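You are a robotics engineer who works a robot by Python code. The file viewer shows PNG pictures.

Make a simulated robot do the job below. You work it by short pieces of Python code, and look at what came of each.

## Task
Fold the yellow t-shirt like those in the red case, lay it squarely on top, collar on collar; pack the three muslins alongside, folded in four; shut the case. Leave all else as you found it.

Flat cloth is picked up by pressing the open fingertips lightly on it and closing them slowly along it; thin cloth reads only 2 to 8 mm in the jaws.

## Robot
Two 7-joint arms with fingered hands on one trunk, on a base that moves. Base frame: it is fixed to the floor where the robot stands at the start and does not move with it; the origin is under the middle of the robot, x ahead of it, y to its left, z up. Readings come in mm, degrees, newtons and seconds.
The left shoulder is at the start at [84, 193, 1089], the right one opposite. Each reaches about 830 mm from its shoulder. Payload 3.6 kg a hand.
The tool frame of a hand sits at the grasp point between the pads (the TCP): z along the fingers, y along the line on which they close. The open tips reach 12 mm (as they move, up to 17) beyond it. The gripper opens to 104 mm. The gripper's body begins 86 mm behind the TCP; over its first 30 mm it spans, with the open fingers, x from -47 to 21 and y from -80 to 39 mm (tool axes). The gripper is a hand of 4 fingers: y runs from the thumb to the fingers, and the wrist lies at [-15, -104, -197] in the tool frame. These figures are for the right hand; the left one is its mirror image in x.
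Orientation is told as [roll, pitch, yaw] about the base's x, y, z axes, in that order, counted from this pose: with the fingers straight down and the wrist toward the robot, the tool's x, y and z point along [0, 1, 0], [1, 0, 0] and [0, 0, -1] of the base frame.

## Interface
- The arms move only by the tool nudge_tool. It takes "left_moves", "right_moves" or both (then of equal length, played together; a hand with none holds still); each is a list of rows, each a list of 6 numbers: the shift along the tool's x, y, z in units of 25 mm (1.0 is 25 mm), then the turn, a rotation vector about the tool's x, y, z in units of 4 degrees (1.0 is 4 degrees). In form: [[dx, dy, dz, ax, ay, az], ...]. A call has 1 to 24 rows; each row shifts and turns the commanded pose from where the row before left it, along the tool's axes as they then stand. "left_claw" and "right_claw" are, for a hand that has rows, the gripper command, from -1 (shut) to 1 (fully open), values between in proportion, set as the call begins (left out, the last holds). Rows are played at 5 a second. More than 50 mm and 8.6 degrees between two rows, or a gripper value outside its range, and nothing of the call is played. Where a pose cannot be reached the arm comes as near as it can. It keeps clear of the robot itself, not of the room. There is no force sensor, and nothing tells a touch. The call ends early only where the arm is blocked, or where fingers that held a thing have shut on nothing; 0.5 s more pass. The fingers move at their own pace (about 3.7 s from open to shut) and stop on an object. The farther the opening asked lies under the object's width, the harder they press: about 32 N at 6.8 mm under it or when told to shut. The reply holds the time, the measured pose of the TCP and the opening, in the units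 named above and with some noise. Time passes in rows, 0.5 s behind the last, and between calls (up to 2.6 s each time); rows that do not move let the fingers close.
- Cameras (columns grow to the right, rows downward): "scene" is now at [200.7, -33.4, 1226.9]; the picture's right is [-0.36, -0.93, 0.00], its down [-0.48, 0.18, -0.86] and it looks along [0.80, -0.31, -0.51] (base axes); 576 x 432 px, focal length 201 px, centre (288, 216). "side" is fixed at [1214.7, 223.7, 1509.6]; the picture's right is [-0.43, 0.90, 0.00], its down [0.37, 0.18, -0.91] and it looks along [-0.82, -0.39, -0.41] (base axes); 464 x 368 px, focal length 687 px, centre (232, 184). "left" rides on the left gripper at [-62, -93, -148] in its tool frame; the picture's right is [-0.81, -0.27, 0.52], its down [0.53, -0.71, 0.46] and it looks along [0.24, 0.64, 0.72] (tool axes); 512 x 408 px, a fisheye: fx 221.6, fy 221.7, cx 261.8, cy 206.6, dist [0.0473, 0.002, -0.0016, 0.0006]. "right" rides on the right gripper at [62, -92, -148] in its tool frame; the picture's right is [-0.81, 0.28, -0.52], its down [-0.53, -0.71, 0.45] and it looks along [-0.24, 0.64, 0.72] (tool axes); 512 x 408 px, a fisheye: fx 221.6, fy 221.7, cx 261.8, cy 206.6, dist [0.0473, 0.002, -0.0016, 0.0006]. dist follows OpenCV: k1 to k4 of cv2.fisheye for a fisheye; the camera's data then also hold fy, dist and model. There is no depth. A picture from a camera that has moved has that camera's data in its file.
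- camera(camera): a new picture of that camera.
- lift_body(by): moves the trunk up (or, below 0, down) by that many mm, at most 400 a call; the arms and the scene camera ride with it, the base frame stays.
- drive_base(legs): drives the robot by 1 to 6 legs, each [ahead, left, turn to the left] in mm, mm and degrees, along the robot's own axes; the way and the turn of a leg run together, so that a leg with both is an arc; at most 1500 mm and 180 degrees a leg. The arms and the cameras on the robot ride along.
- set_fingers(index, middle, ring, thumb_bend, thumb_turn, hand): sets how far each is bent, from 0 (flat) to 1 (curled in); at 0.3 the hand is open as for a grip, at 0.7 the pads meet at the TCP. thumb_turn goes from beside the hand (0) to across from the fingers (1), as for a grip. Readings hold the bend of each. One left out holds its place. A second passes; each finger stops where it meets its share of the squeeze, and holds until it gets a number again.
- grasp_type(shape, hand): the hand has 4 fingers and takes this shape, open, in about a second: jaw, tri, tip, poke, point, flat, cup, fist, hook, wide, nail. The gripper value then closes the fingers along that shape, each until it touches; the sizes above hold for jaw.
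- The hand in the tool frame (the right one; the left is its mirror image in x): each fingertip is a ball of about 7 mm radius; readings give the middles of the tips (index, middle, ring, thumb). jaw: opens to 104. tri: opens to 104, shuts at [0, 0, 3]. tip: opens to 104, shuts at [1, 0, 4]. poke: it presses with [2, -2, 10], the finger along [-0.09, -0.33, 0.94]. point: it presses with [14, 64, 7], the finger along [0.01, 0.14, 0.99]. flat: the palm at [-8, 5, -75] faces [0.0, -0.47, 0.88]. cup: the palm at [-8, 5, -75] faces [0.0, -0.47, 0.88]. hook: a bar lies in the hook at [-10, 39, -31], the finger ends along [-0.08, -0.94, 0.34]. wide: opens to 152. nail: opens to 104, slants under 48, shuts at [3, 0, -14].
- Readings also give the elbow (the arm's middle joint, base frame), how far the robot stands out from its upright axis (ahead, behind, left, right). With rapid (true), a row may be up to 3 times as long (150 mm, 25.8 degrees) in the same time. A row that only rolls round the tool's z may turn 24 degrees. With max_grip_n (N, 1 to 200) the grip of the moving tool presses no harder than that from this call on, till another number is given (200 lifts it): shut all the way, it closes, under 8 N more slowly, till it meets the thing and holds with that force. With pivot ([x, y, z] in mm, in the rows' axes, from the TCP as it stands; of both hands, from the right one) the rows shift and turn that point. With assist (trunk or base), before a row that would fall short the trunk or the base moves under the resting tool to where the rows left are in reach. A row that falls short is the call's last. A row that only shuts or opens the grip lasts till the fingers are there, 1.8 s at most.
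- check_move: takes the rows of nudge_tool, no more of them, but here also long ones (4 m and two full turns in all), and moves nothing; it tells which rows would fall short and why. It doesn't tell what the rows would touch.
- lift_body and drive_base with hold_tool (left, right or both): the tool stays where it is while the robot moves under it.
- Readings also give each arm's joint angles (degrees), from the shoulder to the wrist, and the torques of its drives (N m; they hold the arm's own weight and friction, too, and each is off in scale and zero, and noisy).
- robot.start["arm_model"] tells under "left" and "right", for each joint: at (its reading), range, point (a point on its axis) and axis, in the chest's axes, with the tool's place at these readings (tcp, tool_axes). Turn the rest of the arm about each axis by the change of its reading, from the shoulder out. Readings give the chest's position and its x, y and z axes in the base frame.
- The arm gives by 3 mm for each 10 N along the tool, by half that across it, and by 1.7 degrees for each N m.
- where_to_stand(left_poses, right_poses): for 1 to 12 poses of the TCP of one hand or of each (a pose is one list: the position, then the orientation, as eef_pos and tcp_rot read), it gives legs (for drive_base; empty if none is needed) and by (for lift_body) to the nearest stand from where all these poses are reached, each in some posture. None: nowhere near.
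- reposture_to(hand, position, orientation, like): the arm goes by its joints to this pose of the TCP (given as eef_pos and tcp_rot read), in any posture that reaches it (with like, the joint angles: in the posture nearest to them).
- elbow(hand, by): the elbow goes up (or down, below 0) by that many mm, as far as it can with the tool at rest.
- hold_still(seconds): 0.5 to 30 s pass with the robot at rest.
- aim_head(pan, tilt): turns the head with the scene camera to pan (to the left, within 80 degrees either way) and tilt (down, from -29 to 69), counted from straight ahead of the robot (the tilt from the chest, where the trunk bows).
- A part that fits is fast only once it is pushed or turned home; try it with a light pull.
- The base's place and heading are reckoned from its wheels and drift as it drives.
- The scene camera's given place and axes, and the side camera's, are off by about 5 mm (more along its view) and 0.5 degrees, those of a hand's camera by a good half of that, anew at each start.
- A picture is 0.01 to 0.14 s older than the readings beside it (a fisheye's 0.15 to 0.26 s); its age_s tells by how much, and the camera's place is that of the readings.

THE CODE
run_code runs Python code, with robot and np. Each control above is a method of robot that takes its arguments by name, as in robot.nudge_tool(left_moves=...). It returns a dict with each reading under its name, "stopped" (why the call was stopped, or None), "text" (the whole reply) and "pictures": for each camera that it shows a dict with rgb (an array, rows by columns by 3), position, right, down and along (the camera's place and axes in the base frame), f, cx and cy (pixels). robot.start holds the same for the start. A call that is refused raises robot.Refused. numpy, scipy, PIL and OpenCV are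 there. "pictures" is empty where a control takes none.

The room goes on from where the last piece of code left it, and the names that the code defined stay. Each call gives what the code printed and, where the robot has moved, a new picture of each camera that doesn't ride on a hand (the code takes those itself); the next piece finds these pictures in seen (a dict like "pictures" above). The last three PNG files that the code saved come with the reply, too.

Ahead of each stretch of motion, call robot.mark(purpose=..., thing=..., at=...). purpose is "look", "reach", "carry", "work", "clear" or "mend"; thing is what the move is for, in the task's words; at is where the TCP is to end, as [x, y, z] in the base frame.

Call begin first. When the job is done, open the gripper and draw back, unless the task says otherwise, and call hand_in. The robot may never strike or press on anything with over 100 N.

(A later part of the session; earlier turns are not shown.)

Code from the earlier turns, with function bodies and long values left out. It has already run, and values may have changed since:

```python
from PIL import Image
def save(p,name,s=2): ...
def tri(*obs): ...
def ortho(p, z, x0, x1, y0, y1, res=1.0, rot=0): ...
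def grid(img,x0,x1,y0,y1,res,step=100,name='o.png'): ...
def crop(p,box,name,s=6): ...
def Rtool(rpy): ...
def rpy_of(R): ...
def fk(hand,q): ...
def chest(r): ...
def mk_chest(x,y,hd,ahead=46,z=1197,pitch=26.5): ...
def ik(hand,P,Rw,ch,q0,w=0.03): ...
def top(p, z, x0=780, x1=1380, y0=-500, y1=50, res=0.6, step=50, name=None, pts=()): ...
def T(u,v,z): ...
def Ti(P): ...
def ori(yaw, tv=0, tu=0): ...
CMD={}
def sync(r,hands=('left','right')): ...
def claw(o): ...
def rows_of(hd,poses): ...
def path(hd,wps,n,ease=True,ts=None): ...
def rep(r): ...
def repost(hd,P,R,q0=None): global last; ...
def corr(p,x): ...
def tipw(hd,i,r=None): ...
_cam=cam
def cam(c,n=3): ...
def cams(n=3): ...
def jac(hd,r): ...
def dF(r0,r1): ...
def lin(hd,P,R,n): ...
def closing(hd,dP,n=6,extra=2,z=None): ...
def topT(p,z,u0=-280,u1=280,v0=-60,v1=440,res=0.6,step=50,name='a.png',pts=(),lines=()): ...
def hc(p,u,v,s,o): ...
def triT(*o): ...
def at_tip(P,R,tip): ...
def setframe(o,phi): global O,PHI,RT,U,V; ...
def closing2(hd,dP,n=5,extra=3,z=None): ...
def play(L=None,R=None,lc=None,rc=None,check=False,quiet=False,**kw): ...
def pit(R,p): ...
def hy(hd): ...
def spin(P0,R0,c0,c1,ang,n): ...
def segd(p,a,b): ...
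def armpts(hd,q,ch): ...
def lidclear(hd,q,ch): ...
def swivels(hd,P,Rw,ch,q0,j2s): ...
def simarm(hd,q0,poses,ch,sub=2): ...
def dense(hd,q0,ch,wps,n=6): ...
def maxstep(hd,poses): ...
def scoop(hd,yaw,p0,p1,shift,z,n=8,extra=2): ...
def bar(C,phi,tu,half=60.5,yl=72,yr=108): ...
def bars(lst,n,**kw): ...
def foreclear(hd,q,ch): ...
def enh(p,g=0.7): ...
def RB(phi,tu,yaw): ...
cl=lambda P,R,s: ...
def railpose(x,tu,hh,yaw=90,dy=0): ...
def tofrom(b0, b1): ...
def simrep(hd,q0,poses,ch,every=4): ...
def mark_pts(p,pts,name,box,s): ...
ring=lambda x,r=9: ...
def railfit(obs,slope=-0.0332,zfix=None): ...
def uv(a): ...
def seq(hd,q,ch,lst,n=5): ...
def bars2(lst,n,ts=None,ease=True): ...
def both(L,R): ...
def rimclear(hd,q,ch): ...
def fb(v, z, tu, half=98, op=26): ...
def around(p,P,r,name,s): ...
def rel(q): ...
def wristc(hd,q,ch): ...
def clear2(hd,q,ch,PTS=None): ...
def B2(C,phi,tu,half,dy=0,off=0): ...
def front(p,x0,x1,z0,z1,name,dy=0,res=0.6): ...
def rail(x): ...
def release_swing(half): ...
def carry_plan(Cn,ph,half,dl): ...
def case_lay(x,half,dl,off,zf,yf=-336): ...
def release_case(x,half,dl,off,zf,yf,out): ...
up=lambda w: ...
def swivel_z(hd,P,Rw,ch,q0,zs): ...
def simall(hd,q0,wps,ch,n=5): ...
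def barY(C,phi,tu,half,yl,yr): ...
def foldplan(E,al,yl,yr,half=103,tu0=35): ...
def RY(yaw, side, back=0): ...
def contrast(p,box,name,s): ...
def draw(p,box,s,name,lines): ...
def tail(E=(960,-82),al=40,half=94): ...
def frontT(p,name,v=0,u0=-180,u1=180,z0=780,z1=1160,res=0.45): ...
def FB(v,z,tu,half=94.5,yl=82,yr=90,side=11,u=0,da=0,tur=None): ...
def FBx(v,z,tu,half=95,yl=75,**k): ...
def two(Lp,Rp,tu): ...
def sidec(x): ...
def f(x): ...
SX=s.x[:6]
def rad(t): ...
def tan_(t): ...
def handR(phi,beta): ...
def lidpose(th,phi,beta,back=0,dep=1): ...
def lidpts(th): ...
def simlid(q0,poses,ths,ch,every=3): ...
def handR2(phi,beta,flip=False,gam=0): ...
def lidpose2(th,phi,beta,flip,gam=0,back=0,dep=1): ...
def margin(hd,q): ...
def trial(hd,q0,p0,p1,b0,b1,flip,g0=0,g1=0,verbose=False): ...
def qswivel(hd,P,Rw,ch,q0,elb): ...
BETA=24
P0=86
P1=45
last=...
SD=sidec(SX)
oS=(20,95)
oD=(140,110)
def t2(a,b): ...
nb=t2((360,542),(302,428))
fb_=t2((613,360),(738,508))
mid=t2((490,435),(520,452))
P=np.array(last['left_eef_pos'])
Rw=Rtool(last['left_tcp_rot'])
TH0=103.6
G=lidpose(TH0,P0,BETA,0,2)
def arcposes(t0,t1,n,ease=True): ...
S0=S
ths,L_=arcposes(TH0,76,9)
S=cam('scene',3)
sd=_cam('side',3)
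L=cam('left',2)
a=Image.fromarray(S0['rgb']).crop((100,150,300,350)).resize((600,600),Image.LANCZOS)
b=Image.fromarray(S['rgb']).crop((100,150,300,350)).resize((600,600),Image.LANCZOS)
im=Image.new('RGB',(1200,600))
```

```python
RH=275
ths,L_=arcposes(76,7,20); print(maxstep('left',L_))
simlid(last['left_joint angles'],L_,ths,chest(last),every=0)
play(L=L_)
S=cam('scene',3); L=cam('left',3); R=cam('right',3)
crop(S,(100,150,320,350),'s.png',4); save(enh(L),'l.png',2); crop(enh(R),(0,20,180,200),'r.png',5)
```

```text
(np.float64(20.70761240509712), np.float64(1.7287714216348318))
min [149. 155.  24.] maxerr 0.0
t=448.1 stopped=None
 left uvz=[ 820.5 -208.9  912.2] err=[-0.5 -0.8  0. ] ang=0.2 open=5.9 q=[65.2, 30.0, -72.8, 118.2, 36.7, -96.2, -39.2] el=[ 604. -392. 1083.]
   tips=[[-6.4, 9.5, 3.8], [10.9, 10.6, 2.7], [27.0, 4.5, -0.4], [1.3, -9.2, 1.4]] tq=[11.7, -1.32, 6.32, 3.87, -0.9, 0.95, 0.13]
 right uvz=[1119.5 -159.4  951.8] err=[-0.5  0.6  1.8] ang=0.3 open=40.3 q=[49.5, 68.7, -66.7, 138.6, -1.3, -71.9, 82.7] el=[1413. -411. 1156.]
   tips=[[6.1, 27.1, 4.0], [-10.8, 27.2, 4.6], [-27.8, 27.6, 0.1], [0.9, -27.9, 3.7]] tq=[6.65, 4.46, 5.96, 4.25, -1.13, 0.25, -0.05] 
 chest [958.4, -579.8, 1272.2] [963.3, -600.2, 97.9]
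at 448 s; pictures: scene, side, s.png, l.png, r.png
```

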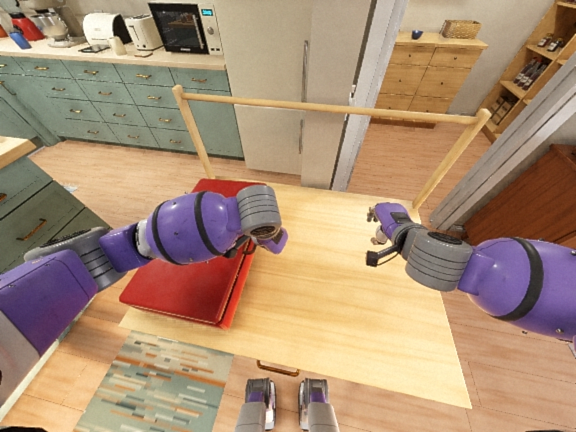

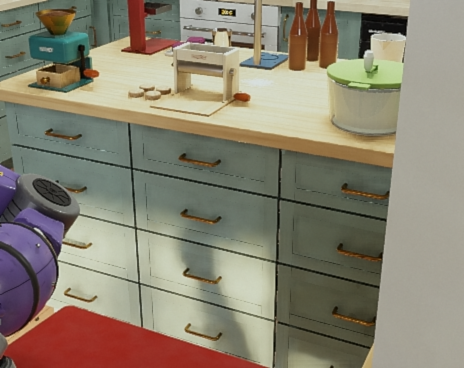

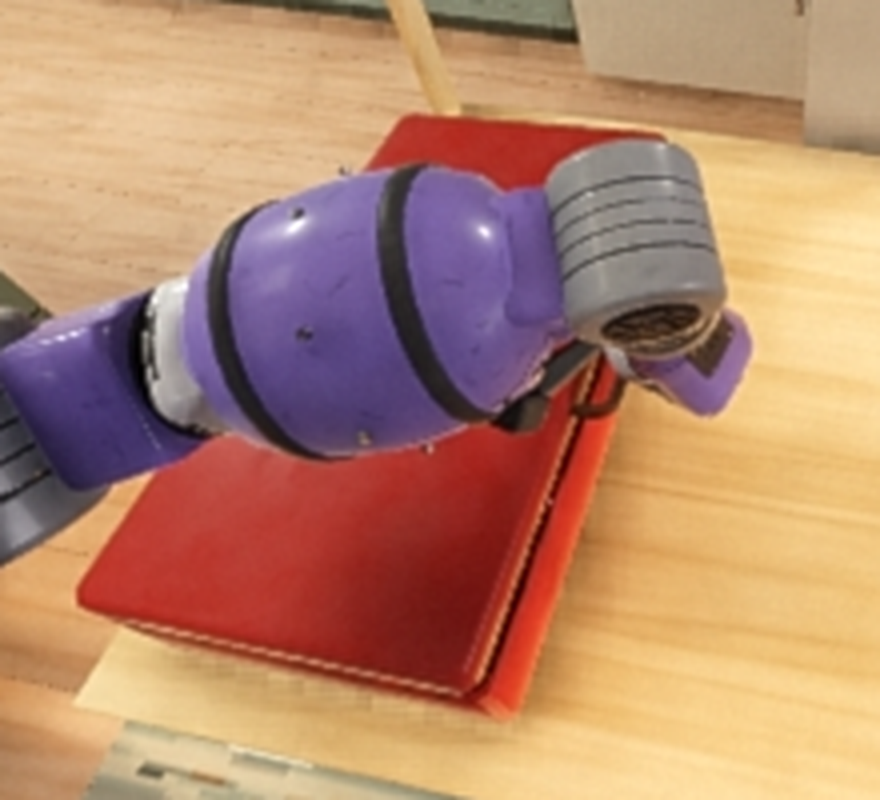

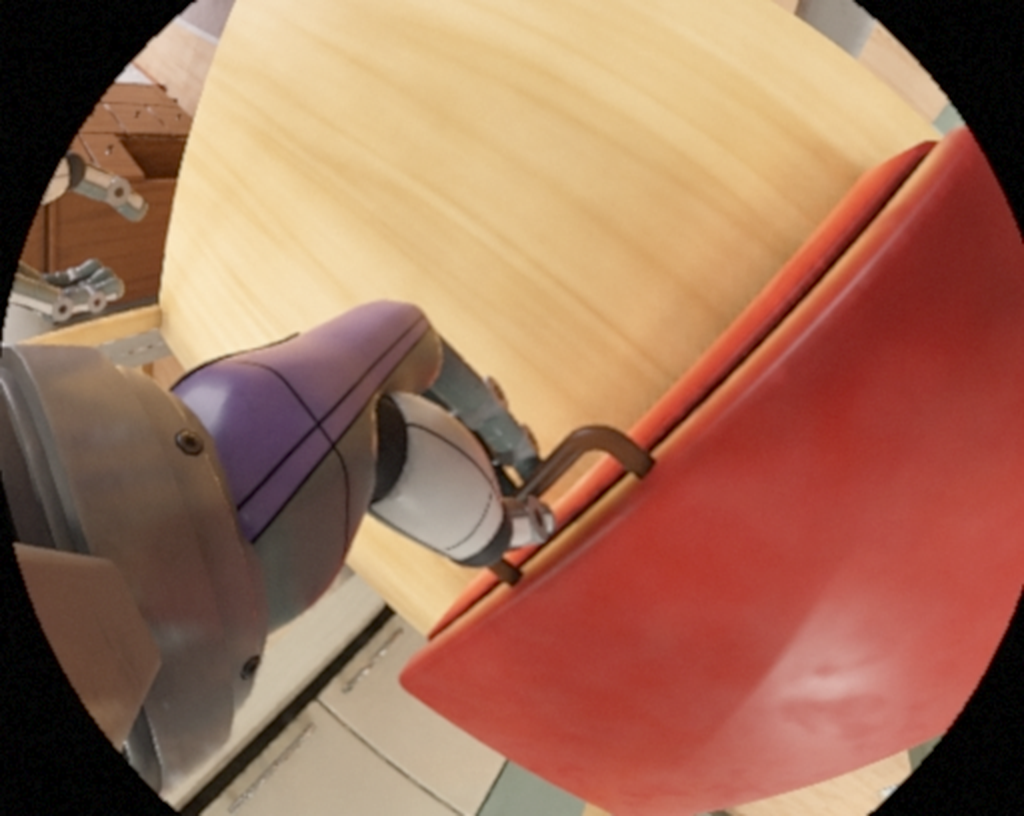

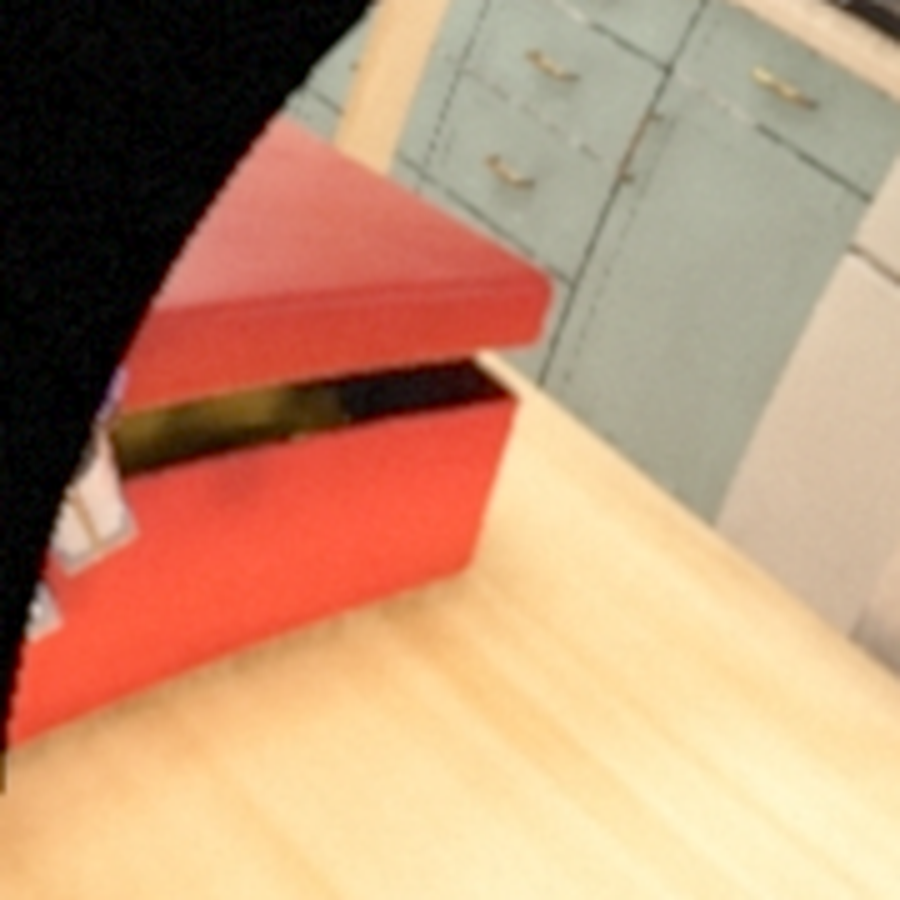

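```python
ths,L_=arcposes(7,0.9,6); L_=L_+[L_[-1]]
play(L=L_)
L=cam('left',3); R=cam('right',4)
save(enh(L),'l.png',2); crop(enh(R),(0,20,180,200),'r.png',5)
```

```text
t=450.0 stopped=None
 left uvz=[ 820.9 -207.   884.1] err=[-2.1  1.2  1.1] ang=0.5 open=5.9 q=[63.5, 28.6, -75.9, 114.4, 32.2, -94.0, -39.5] el=[ 612. -395. 1073.]
   tips=[[-6.9, 5.7, 2.9], [10.7, 9.1, 1.6], [27.0, 4.5, -0.4], [-0.9, -10.0, 3.2]] tq=[9.22, -2.24, 4.84, 4.89, -0.02, 1.22, 0.27]
 right uvz=[1119.5 -159.4  951.5] err=[-0.5  0.6  1.5] ang=0.3 open=40.3 q=[49.4, 68.7, -66.7, 138.5, -1.3, -71.8, 82.7] el=[1413. -411. 1156.]
   tips=[[6.1, 27.1, 4.0], [-10.8, 27.2, 4.6], [-27.8, 27.6, 0.1], [0.9, -27.9, 3.7]] tq=[6.72, 4.21, 5.98, 4.41, -1.12, 0.22, -0.06] 
 chest [958.4, -579.9, 1272.3] [963.4, -600.2, 97.9]
at 450 s; pictures: scene, side, l.png, r.png
```

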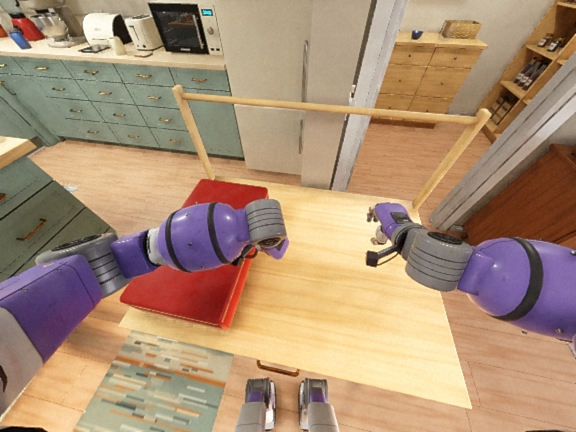

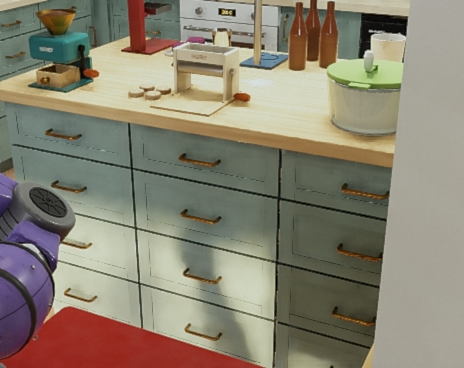

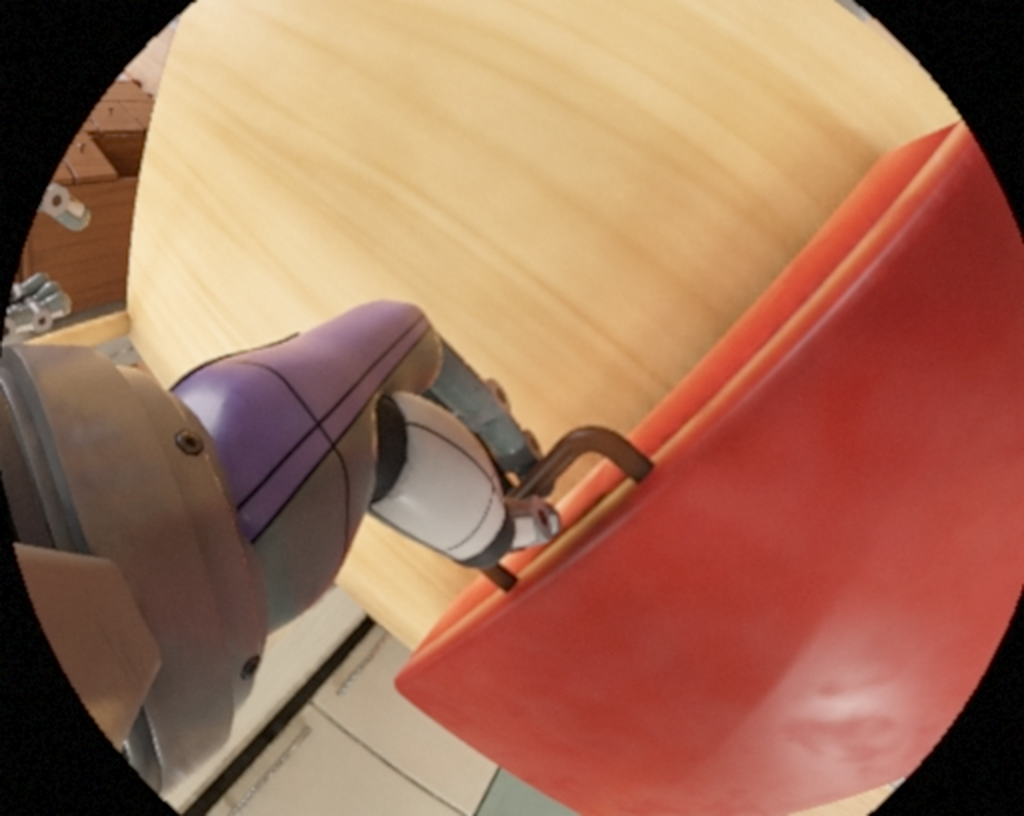

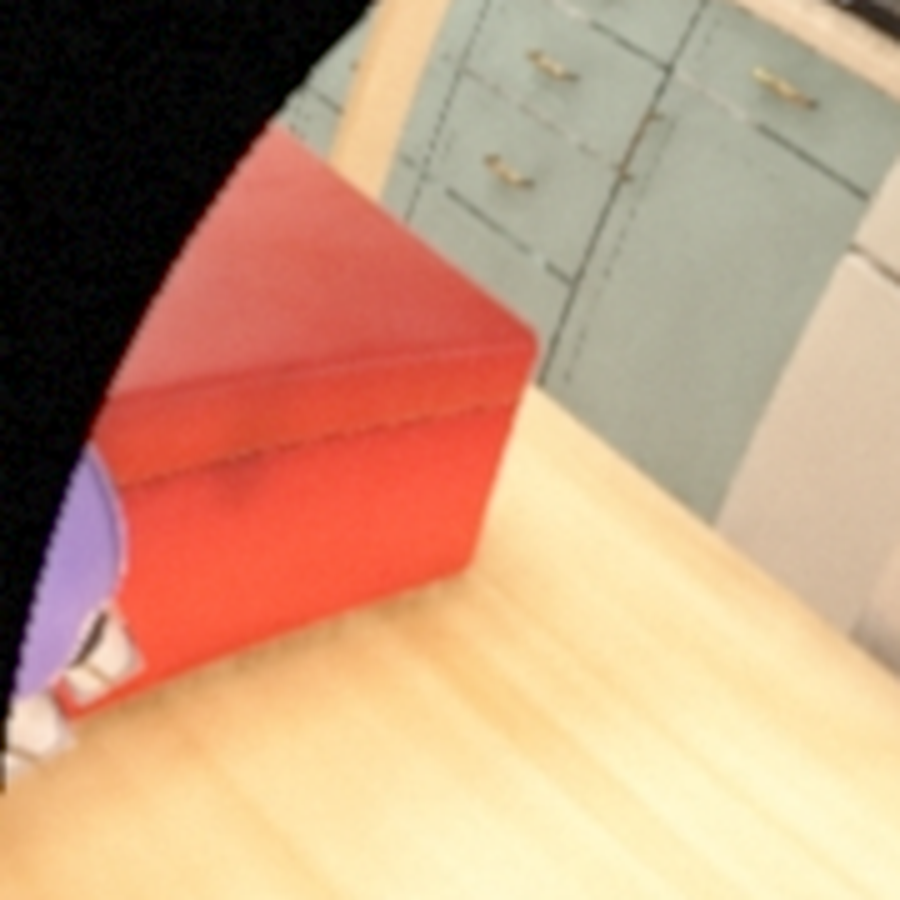

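```python
P,Rw=CMD['left']
robot.mark(purpose='clear',thing='lid handle of the red case',at=[890,-225,985])
La=[(P,Rw)]*3+path('left',[(P-Rw[:,2]*38,Rw)],4)
Lb_end=(np.array([890,-225,985.]),handR(55,BETA))
sv=CMD['left']; CMD['left']=La[-1]; Lb=path('left',[Lb_end],9); CMD['left']=sv
sm=simarm('left',last['left_joint angles'],La+Lb,chest(last)); print(max(e for q,e in sm),sm[-1][0].round())
play(L=La,lc=24,quiet=True)
Rb=[CMD['right']]*9
play(Lb,Rb,lc=104,rc=104)
S=cam('scene',4); L=cam('left',3); R=cam('right',4)
crop(S,(100,150,320,350),'s.png',4); save(enh(L),'l.png',2); crop(enh(R),(0,20,180,200),'r.png',5)
```

```text
0.14709817976614006 [  69.   20.  -66.  124.   44. -106.  -32.]
t=454.9 stopped=None
 left uvz=[ 889.8 -224.2  985.7] err=[-0.2  0.8  0.7] ang=0.3 open=101.3 q=[72.0, 21.7, -69.2, 123.7, 46.3, -103.2, -29.4] el=[ 641. -352. 1102.]
   tips=[[-5.7, 58.1, 4.1], [10.5, 59.0, 4.1], [26.9, 60.2, 1.0], [0.1, -60.3, 1.6]] tq=[10.96, -1.07, 5.89, 3.09, -0.4, 0.32, 0.17]
 right uvz=[1120.  -159.2  951.5] err=[0.  0.8 1.5] ang=0.3 open=96.4 q=[49.4, 68.7, -66.7, 138.5, -1.3, -71.8, 82.7] el=[1413. -411. 1156.]
   tips=[[5.8, 57.6, 3.4], [-11.1, 59.4, 4.4], [-27.3, 60.3, -0.1], [-0.8, -59.3, 2.2]] tq=[6.71, 4.32, 6.03, 4.41, -1.13, 0.27, -0.05] 
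 chest [959.0, -579.6, 1272.3] [963.4, -600.2, 97.9]
at 455 s; pictures: scene, side, s.png, l.png, r.png
```

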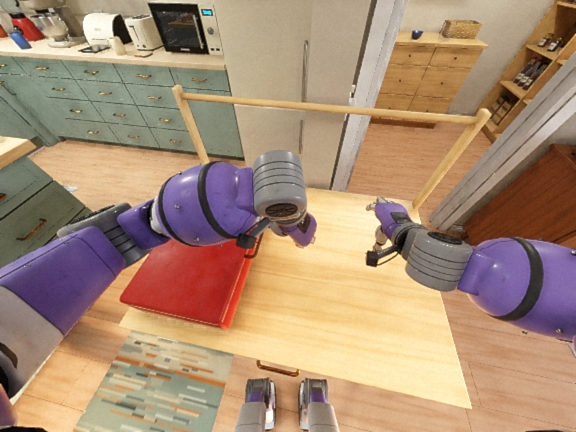

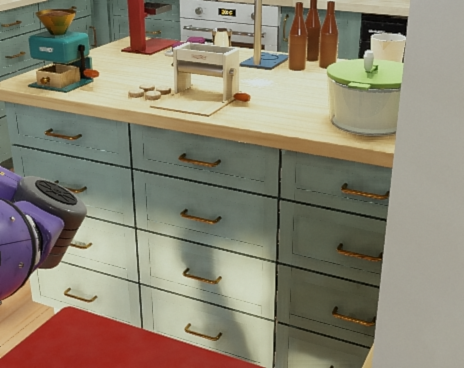

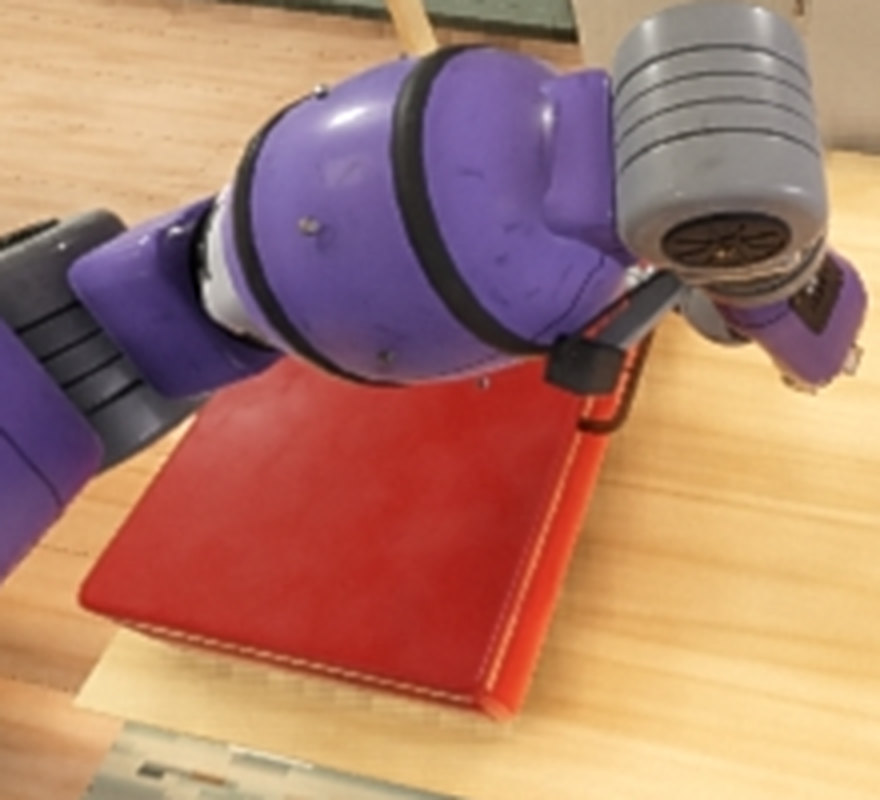

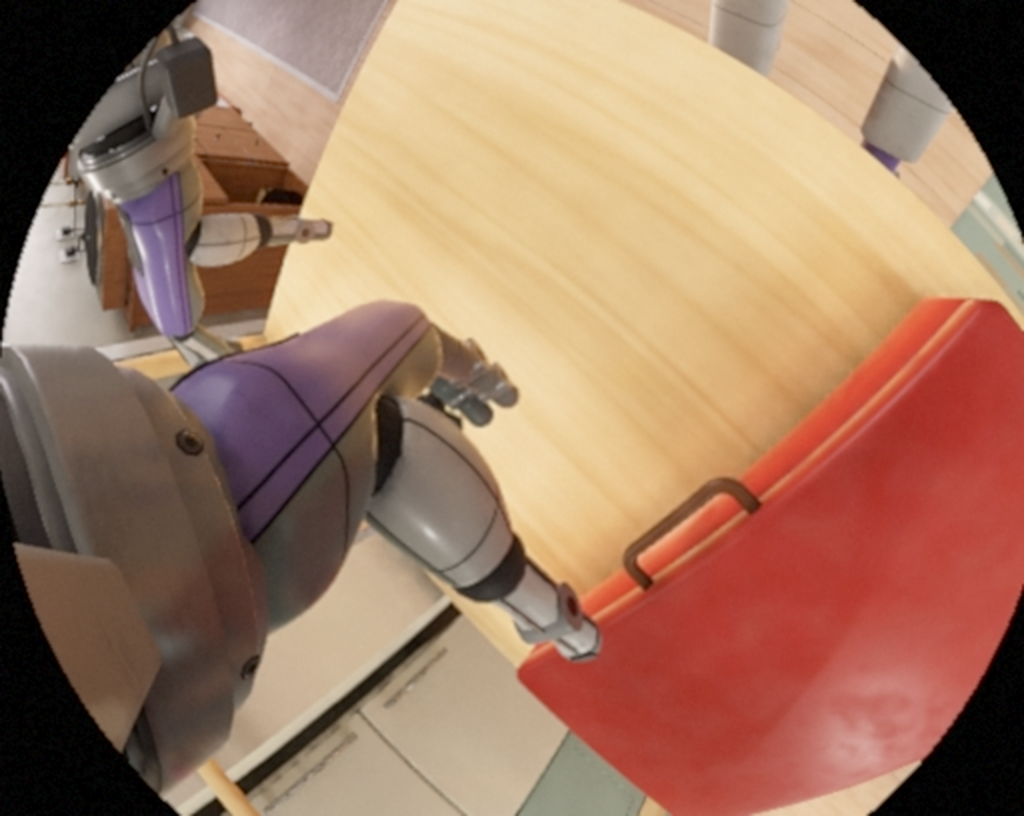

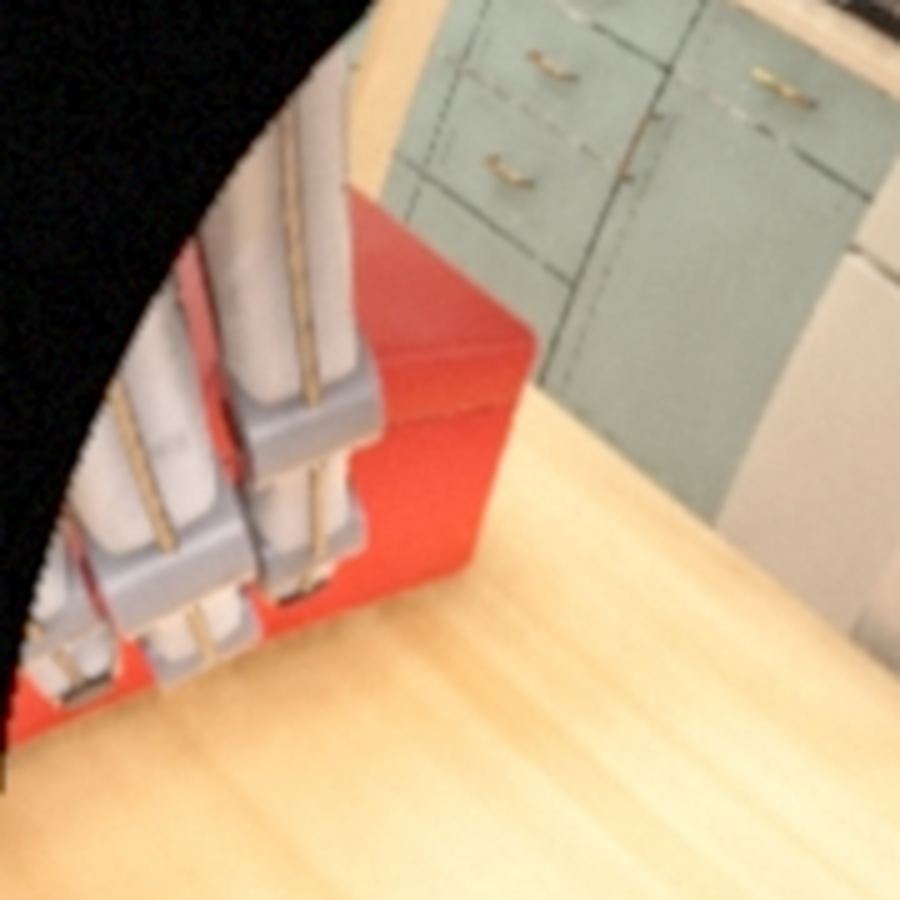

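Request:
hand_in()

```text
Handed in.
```

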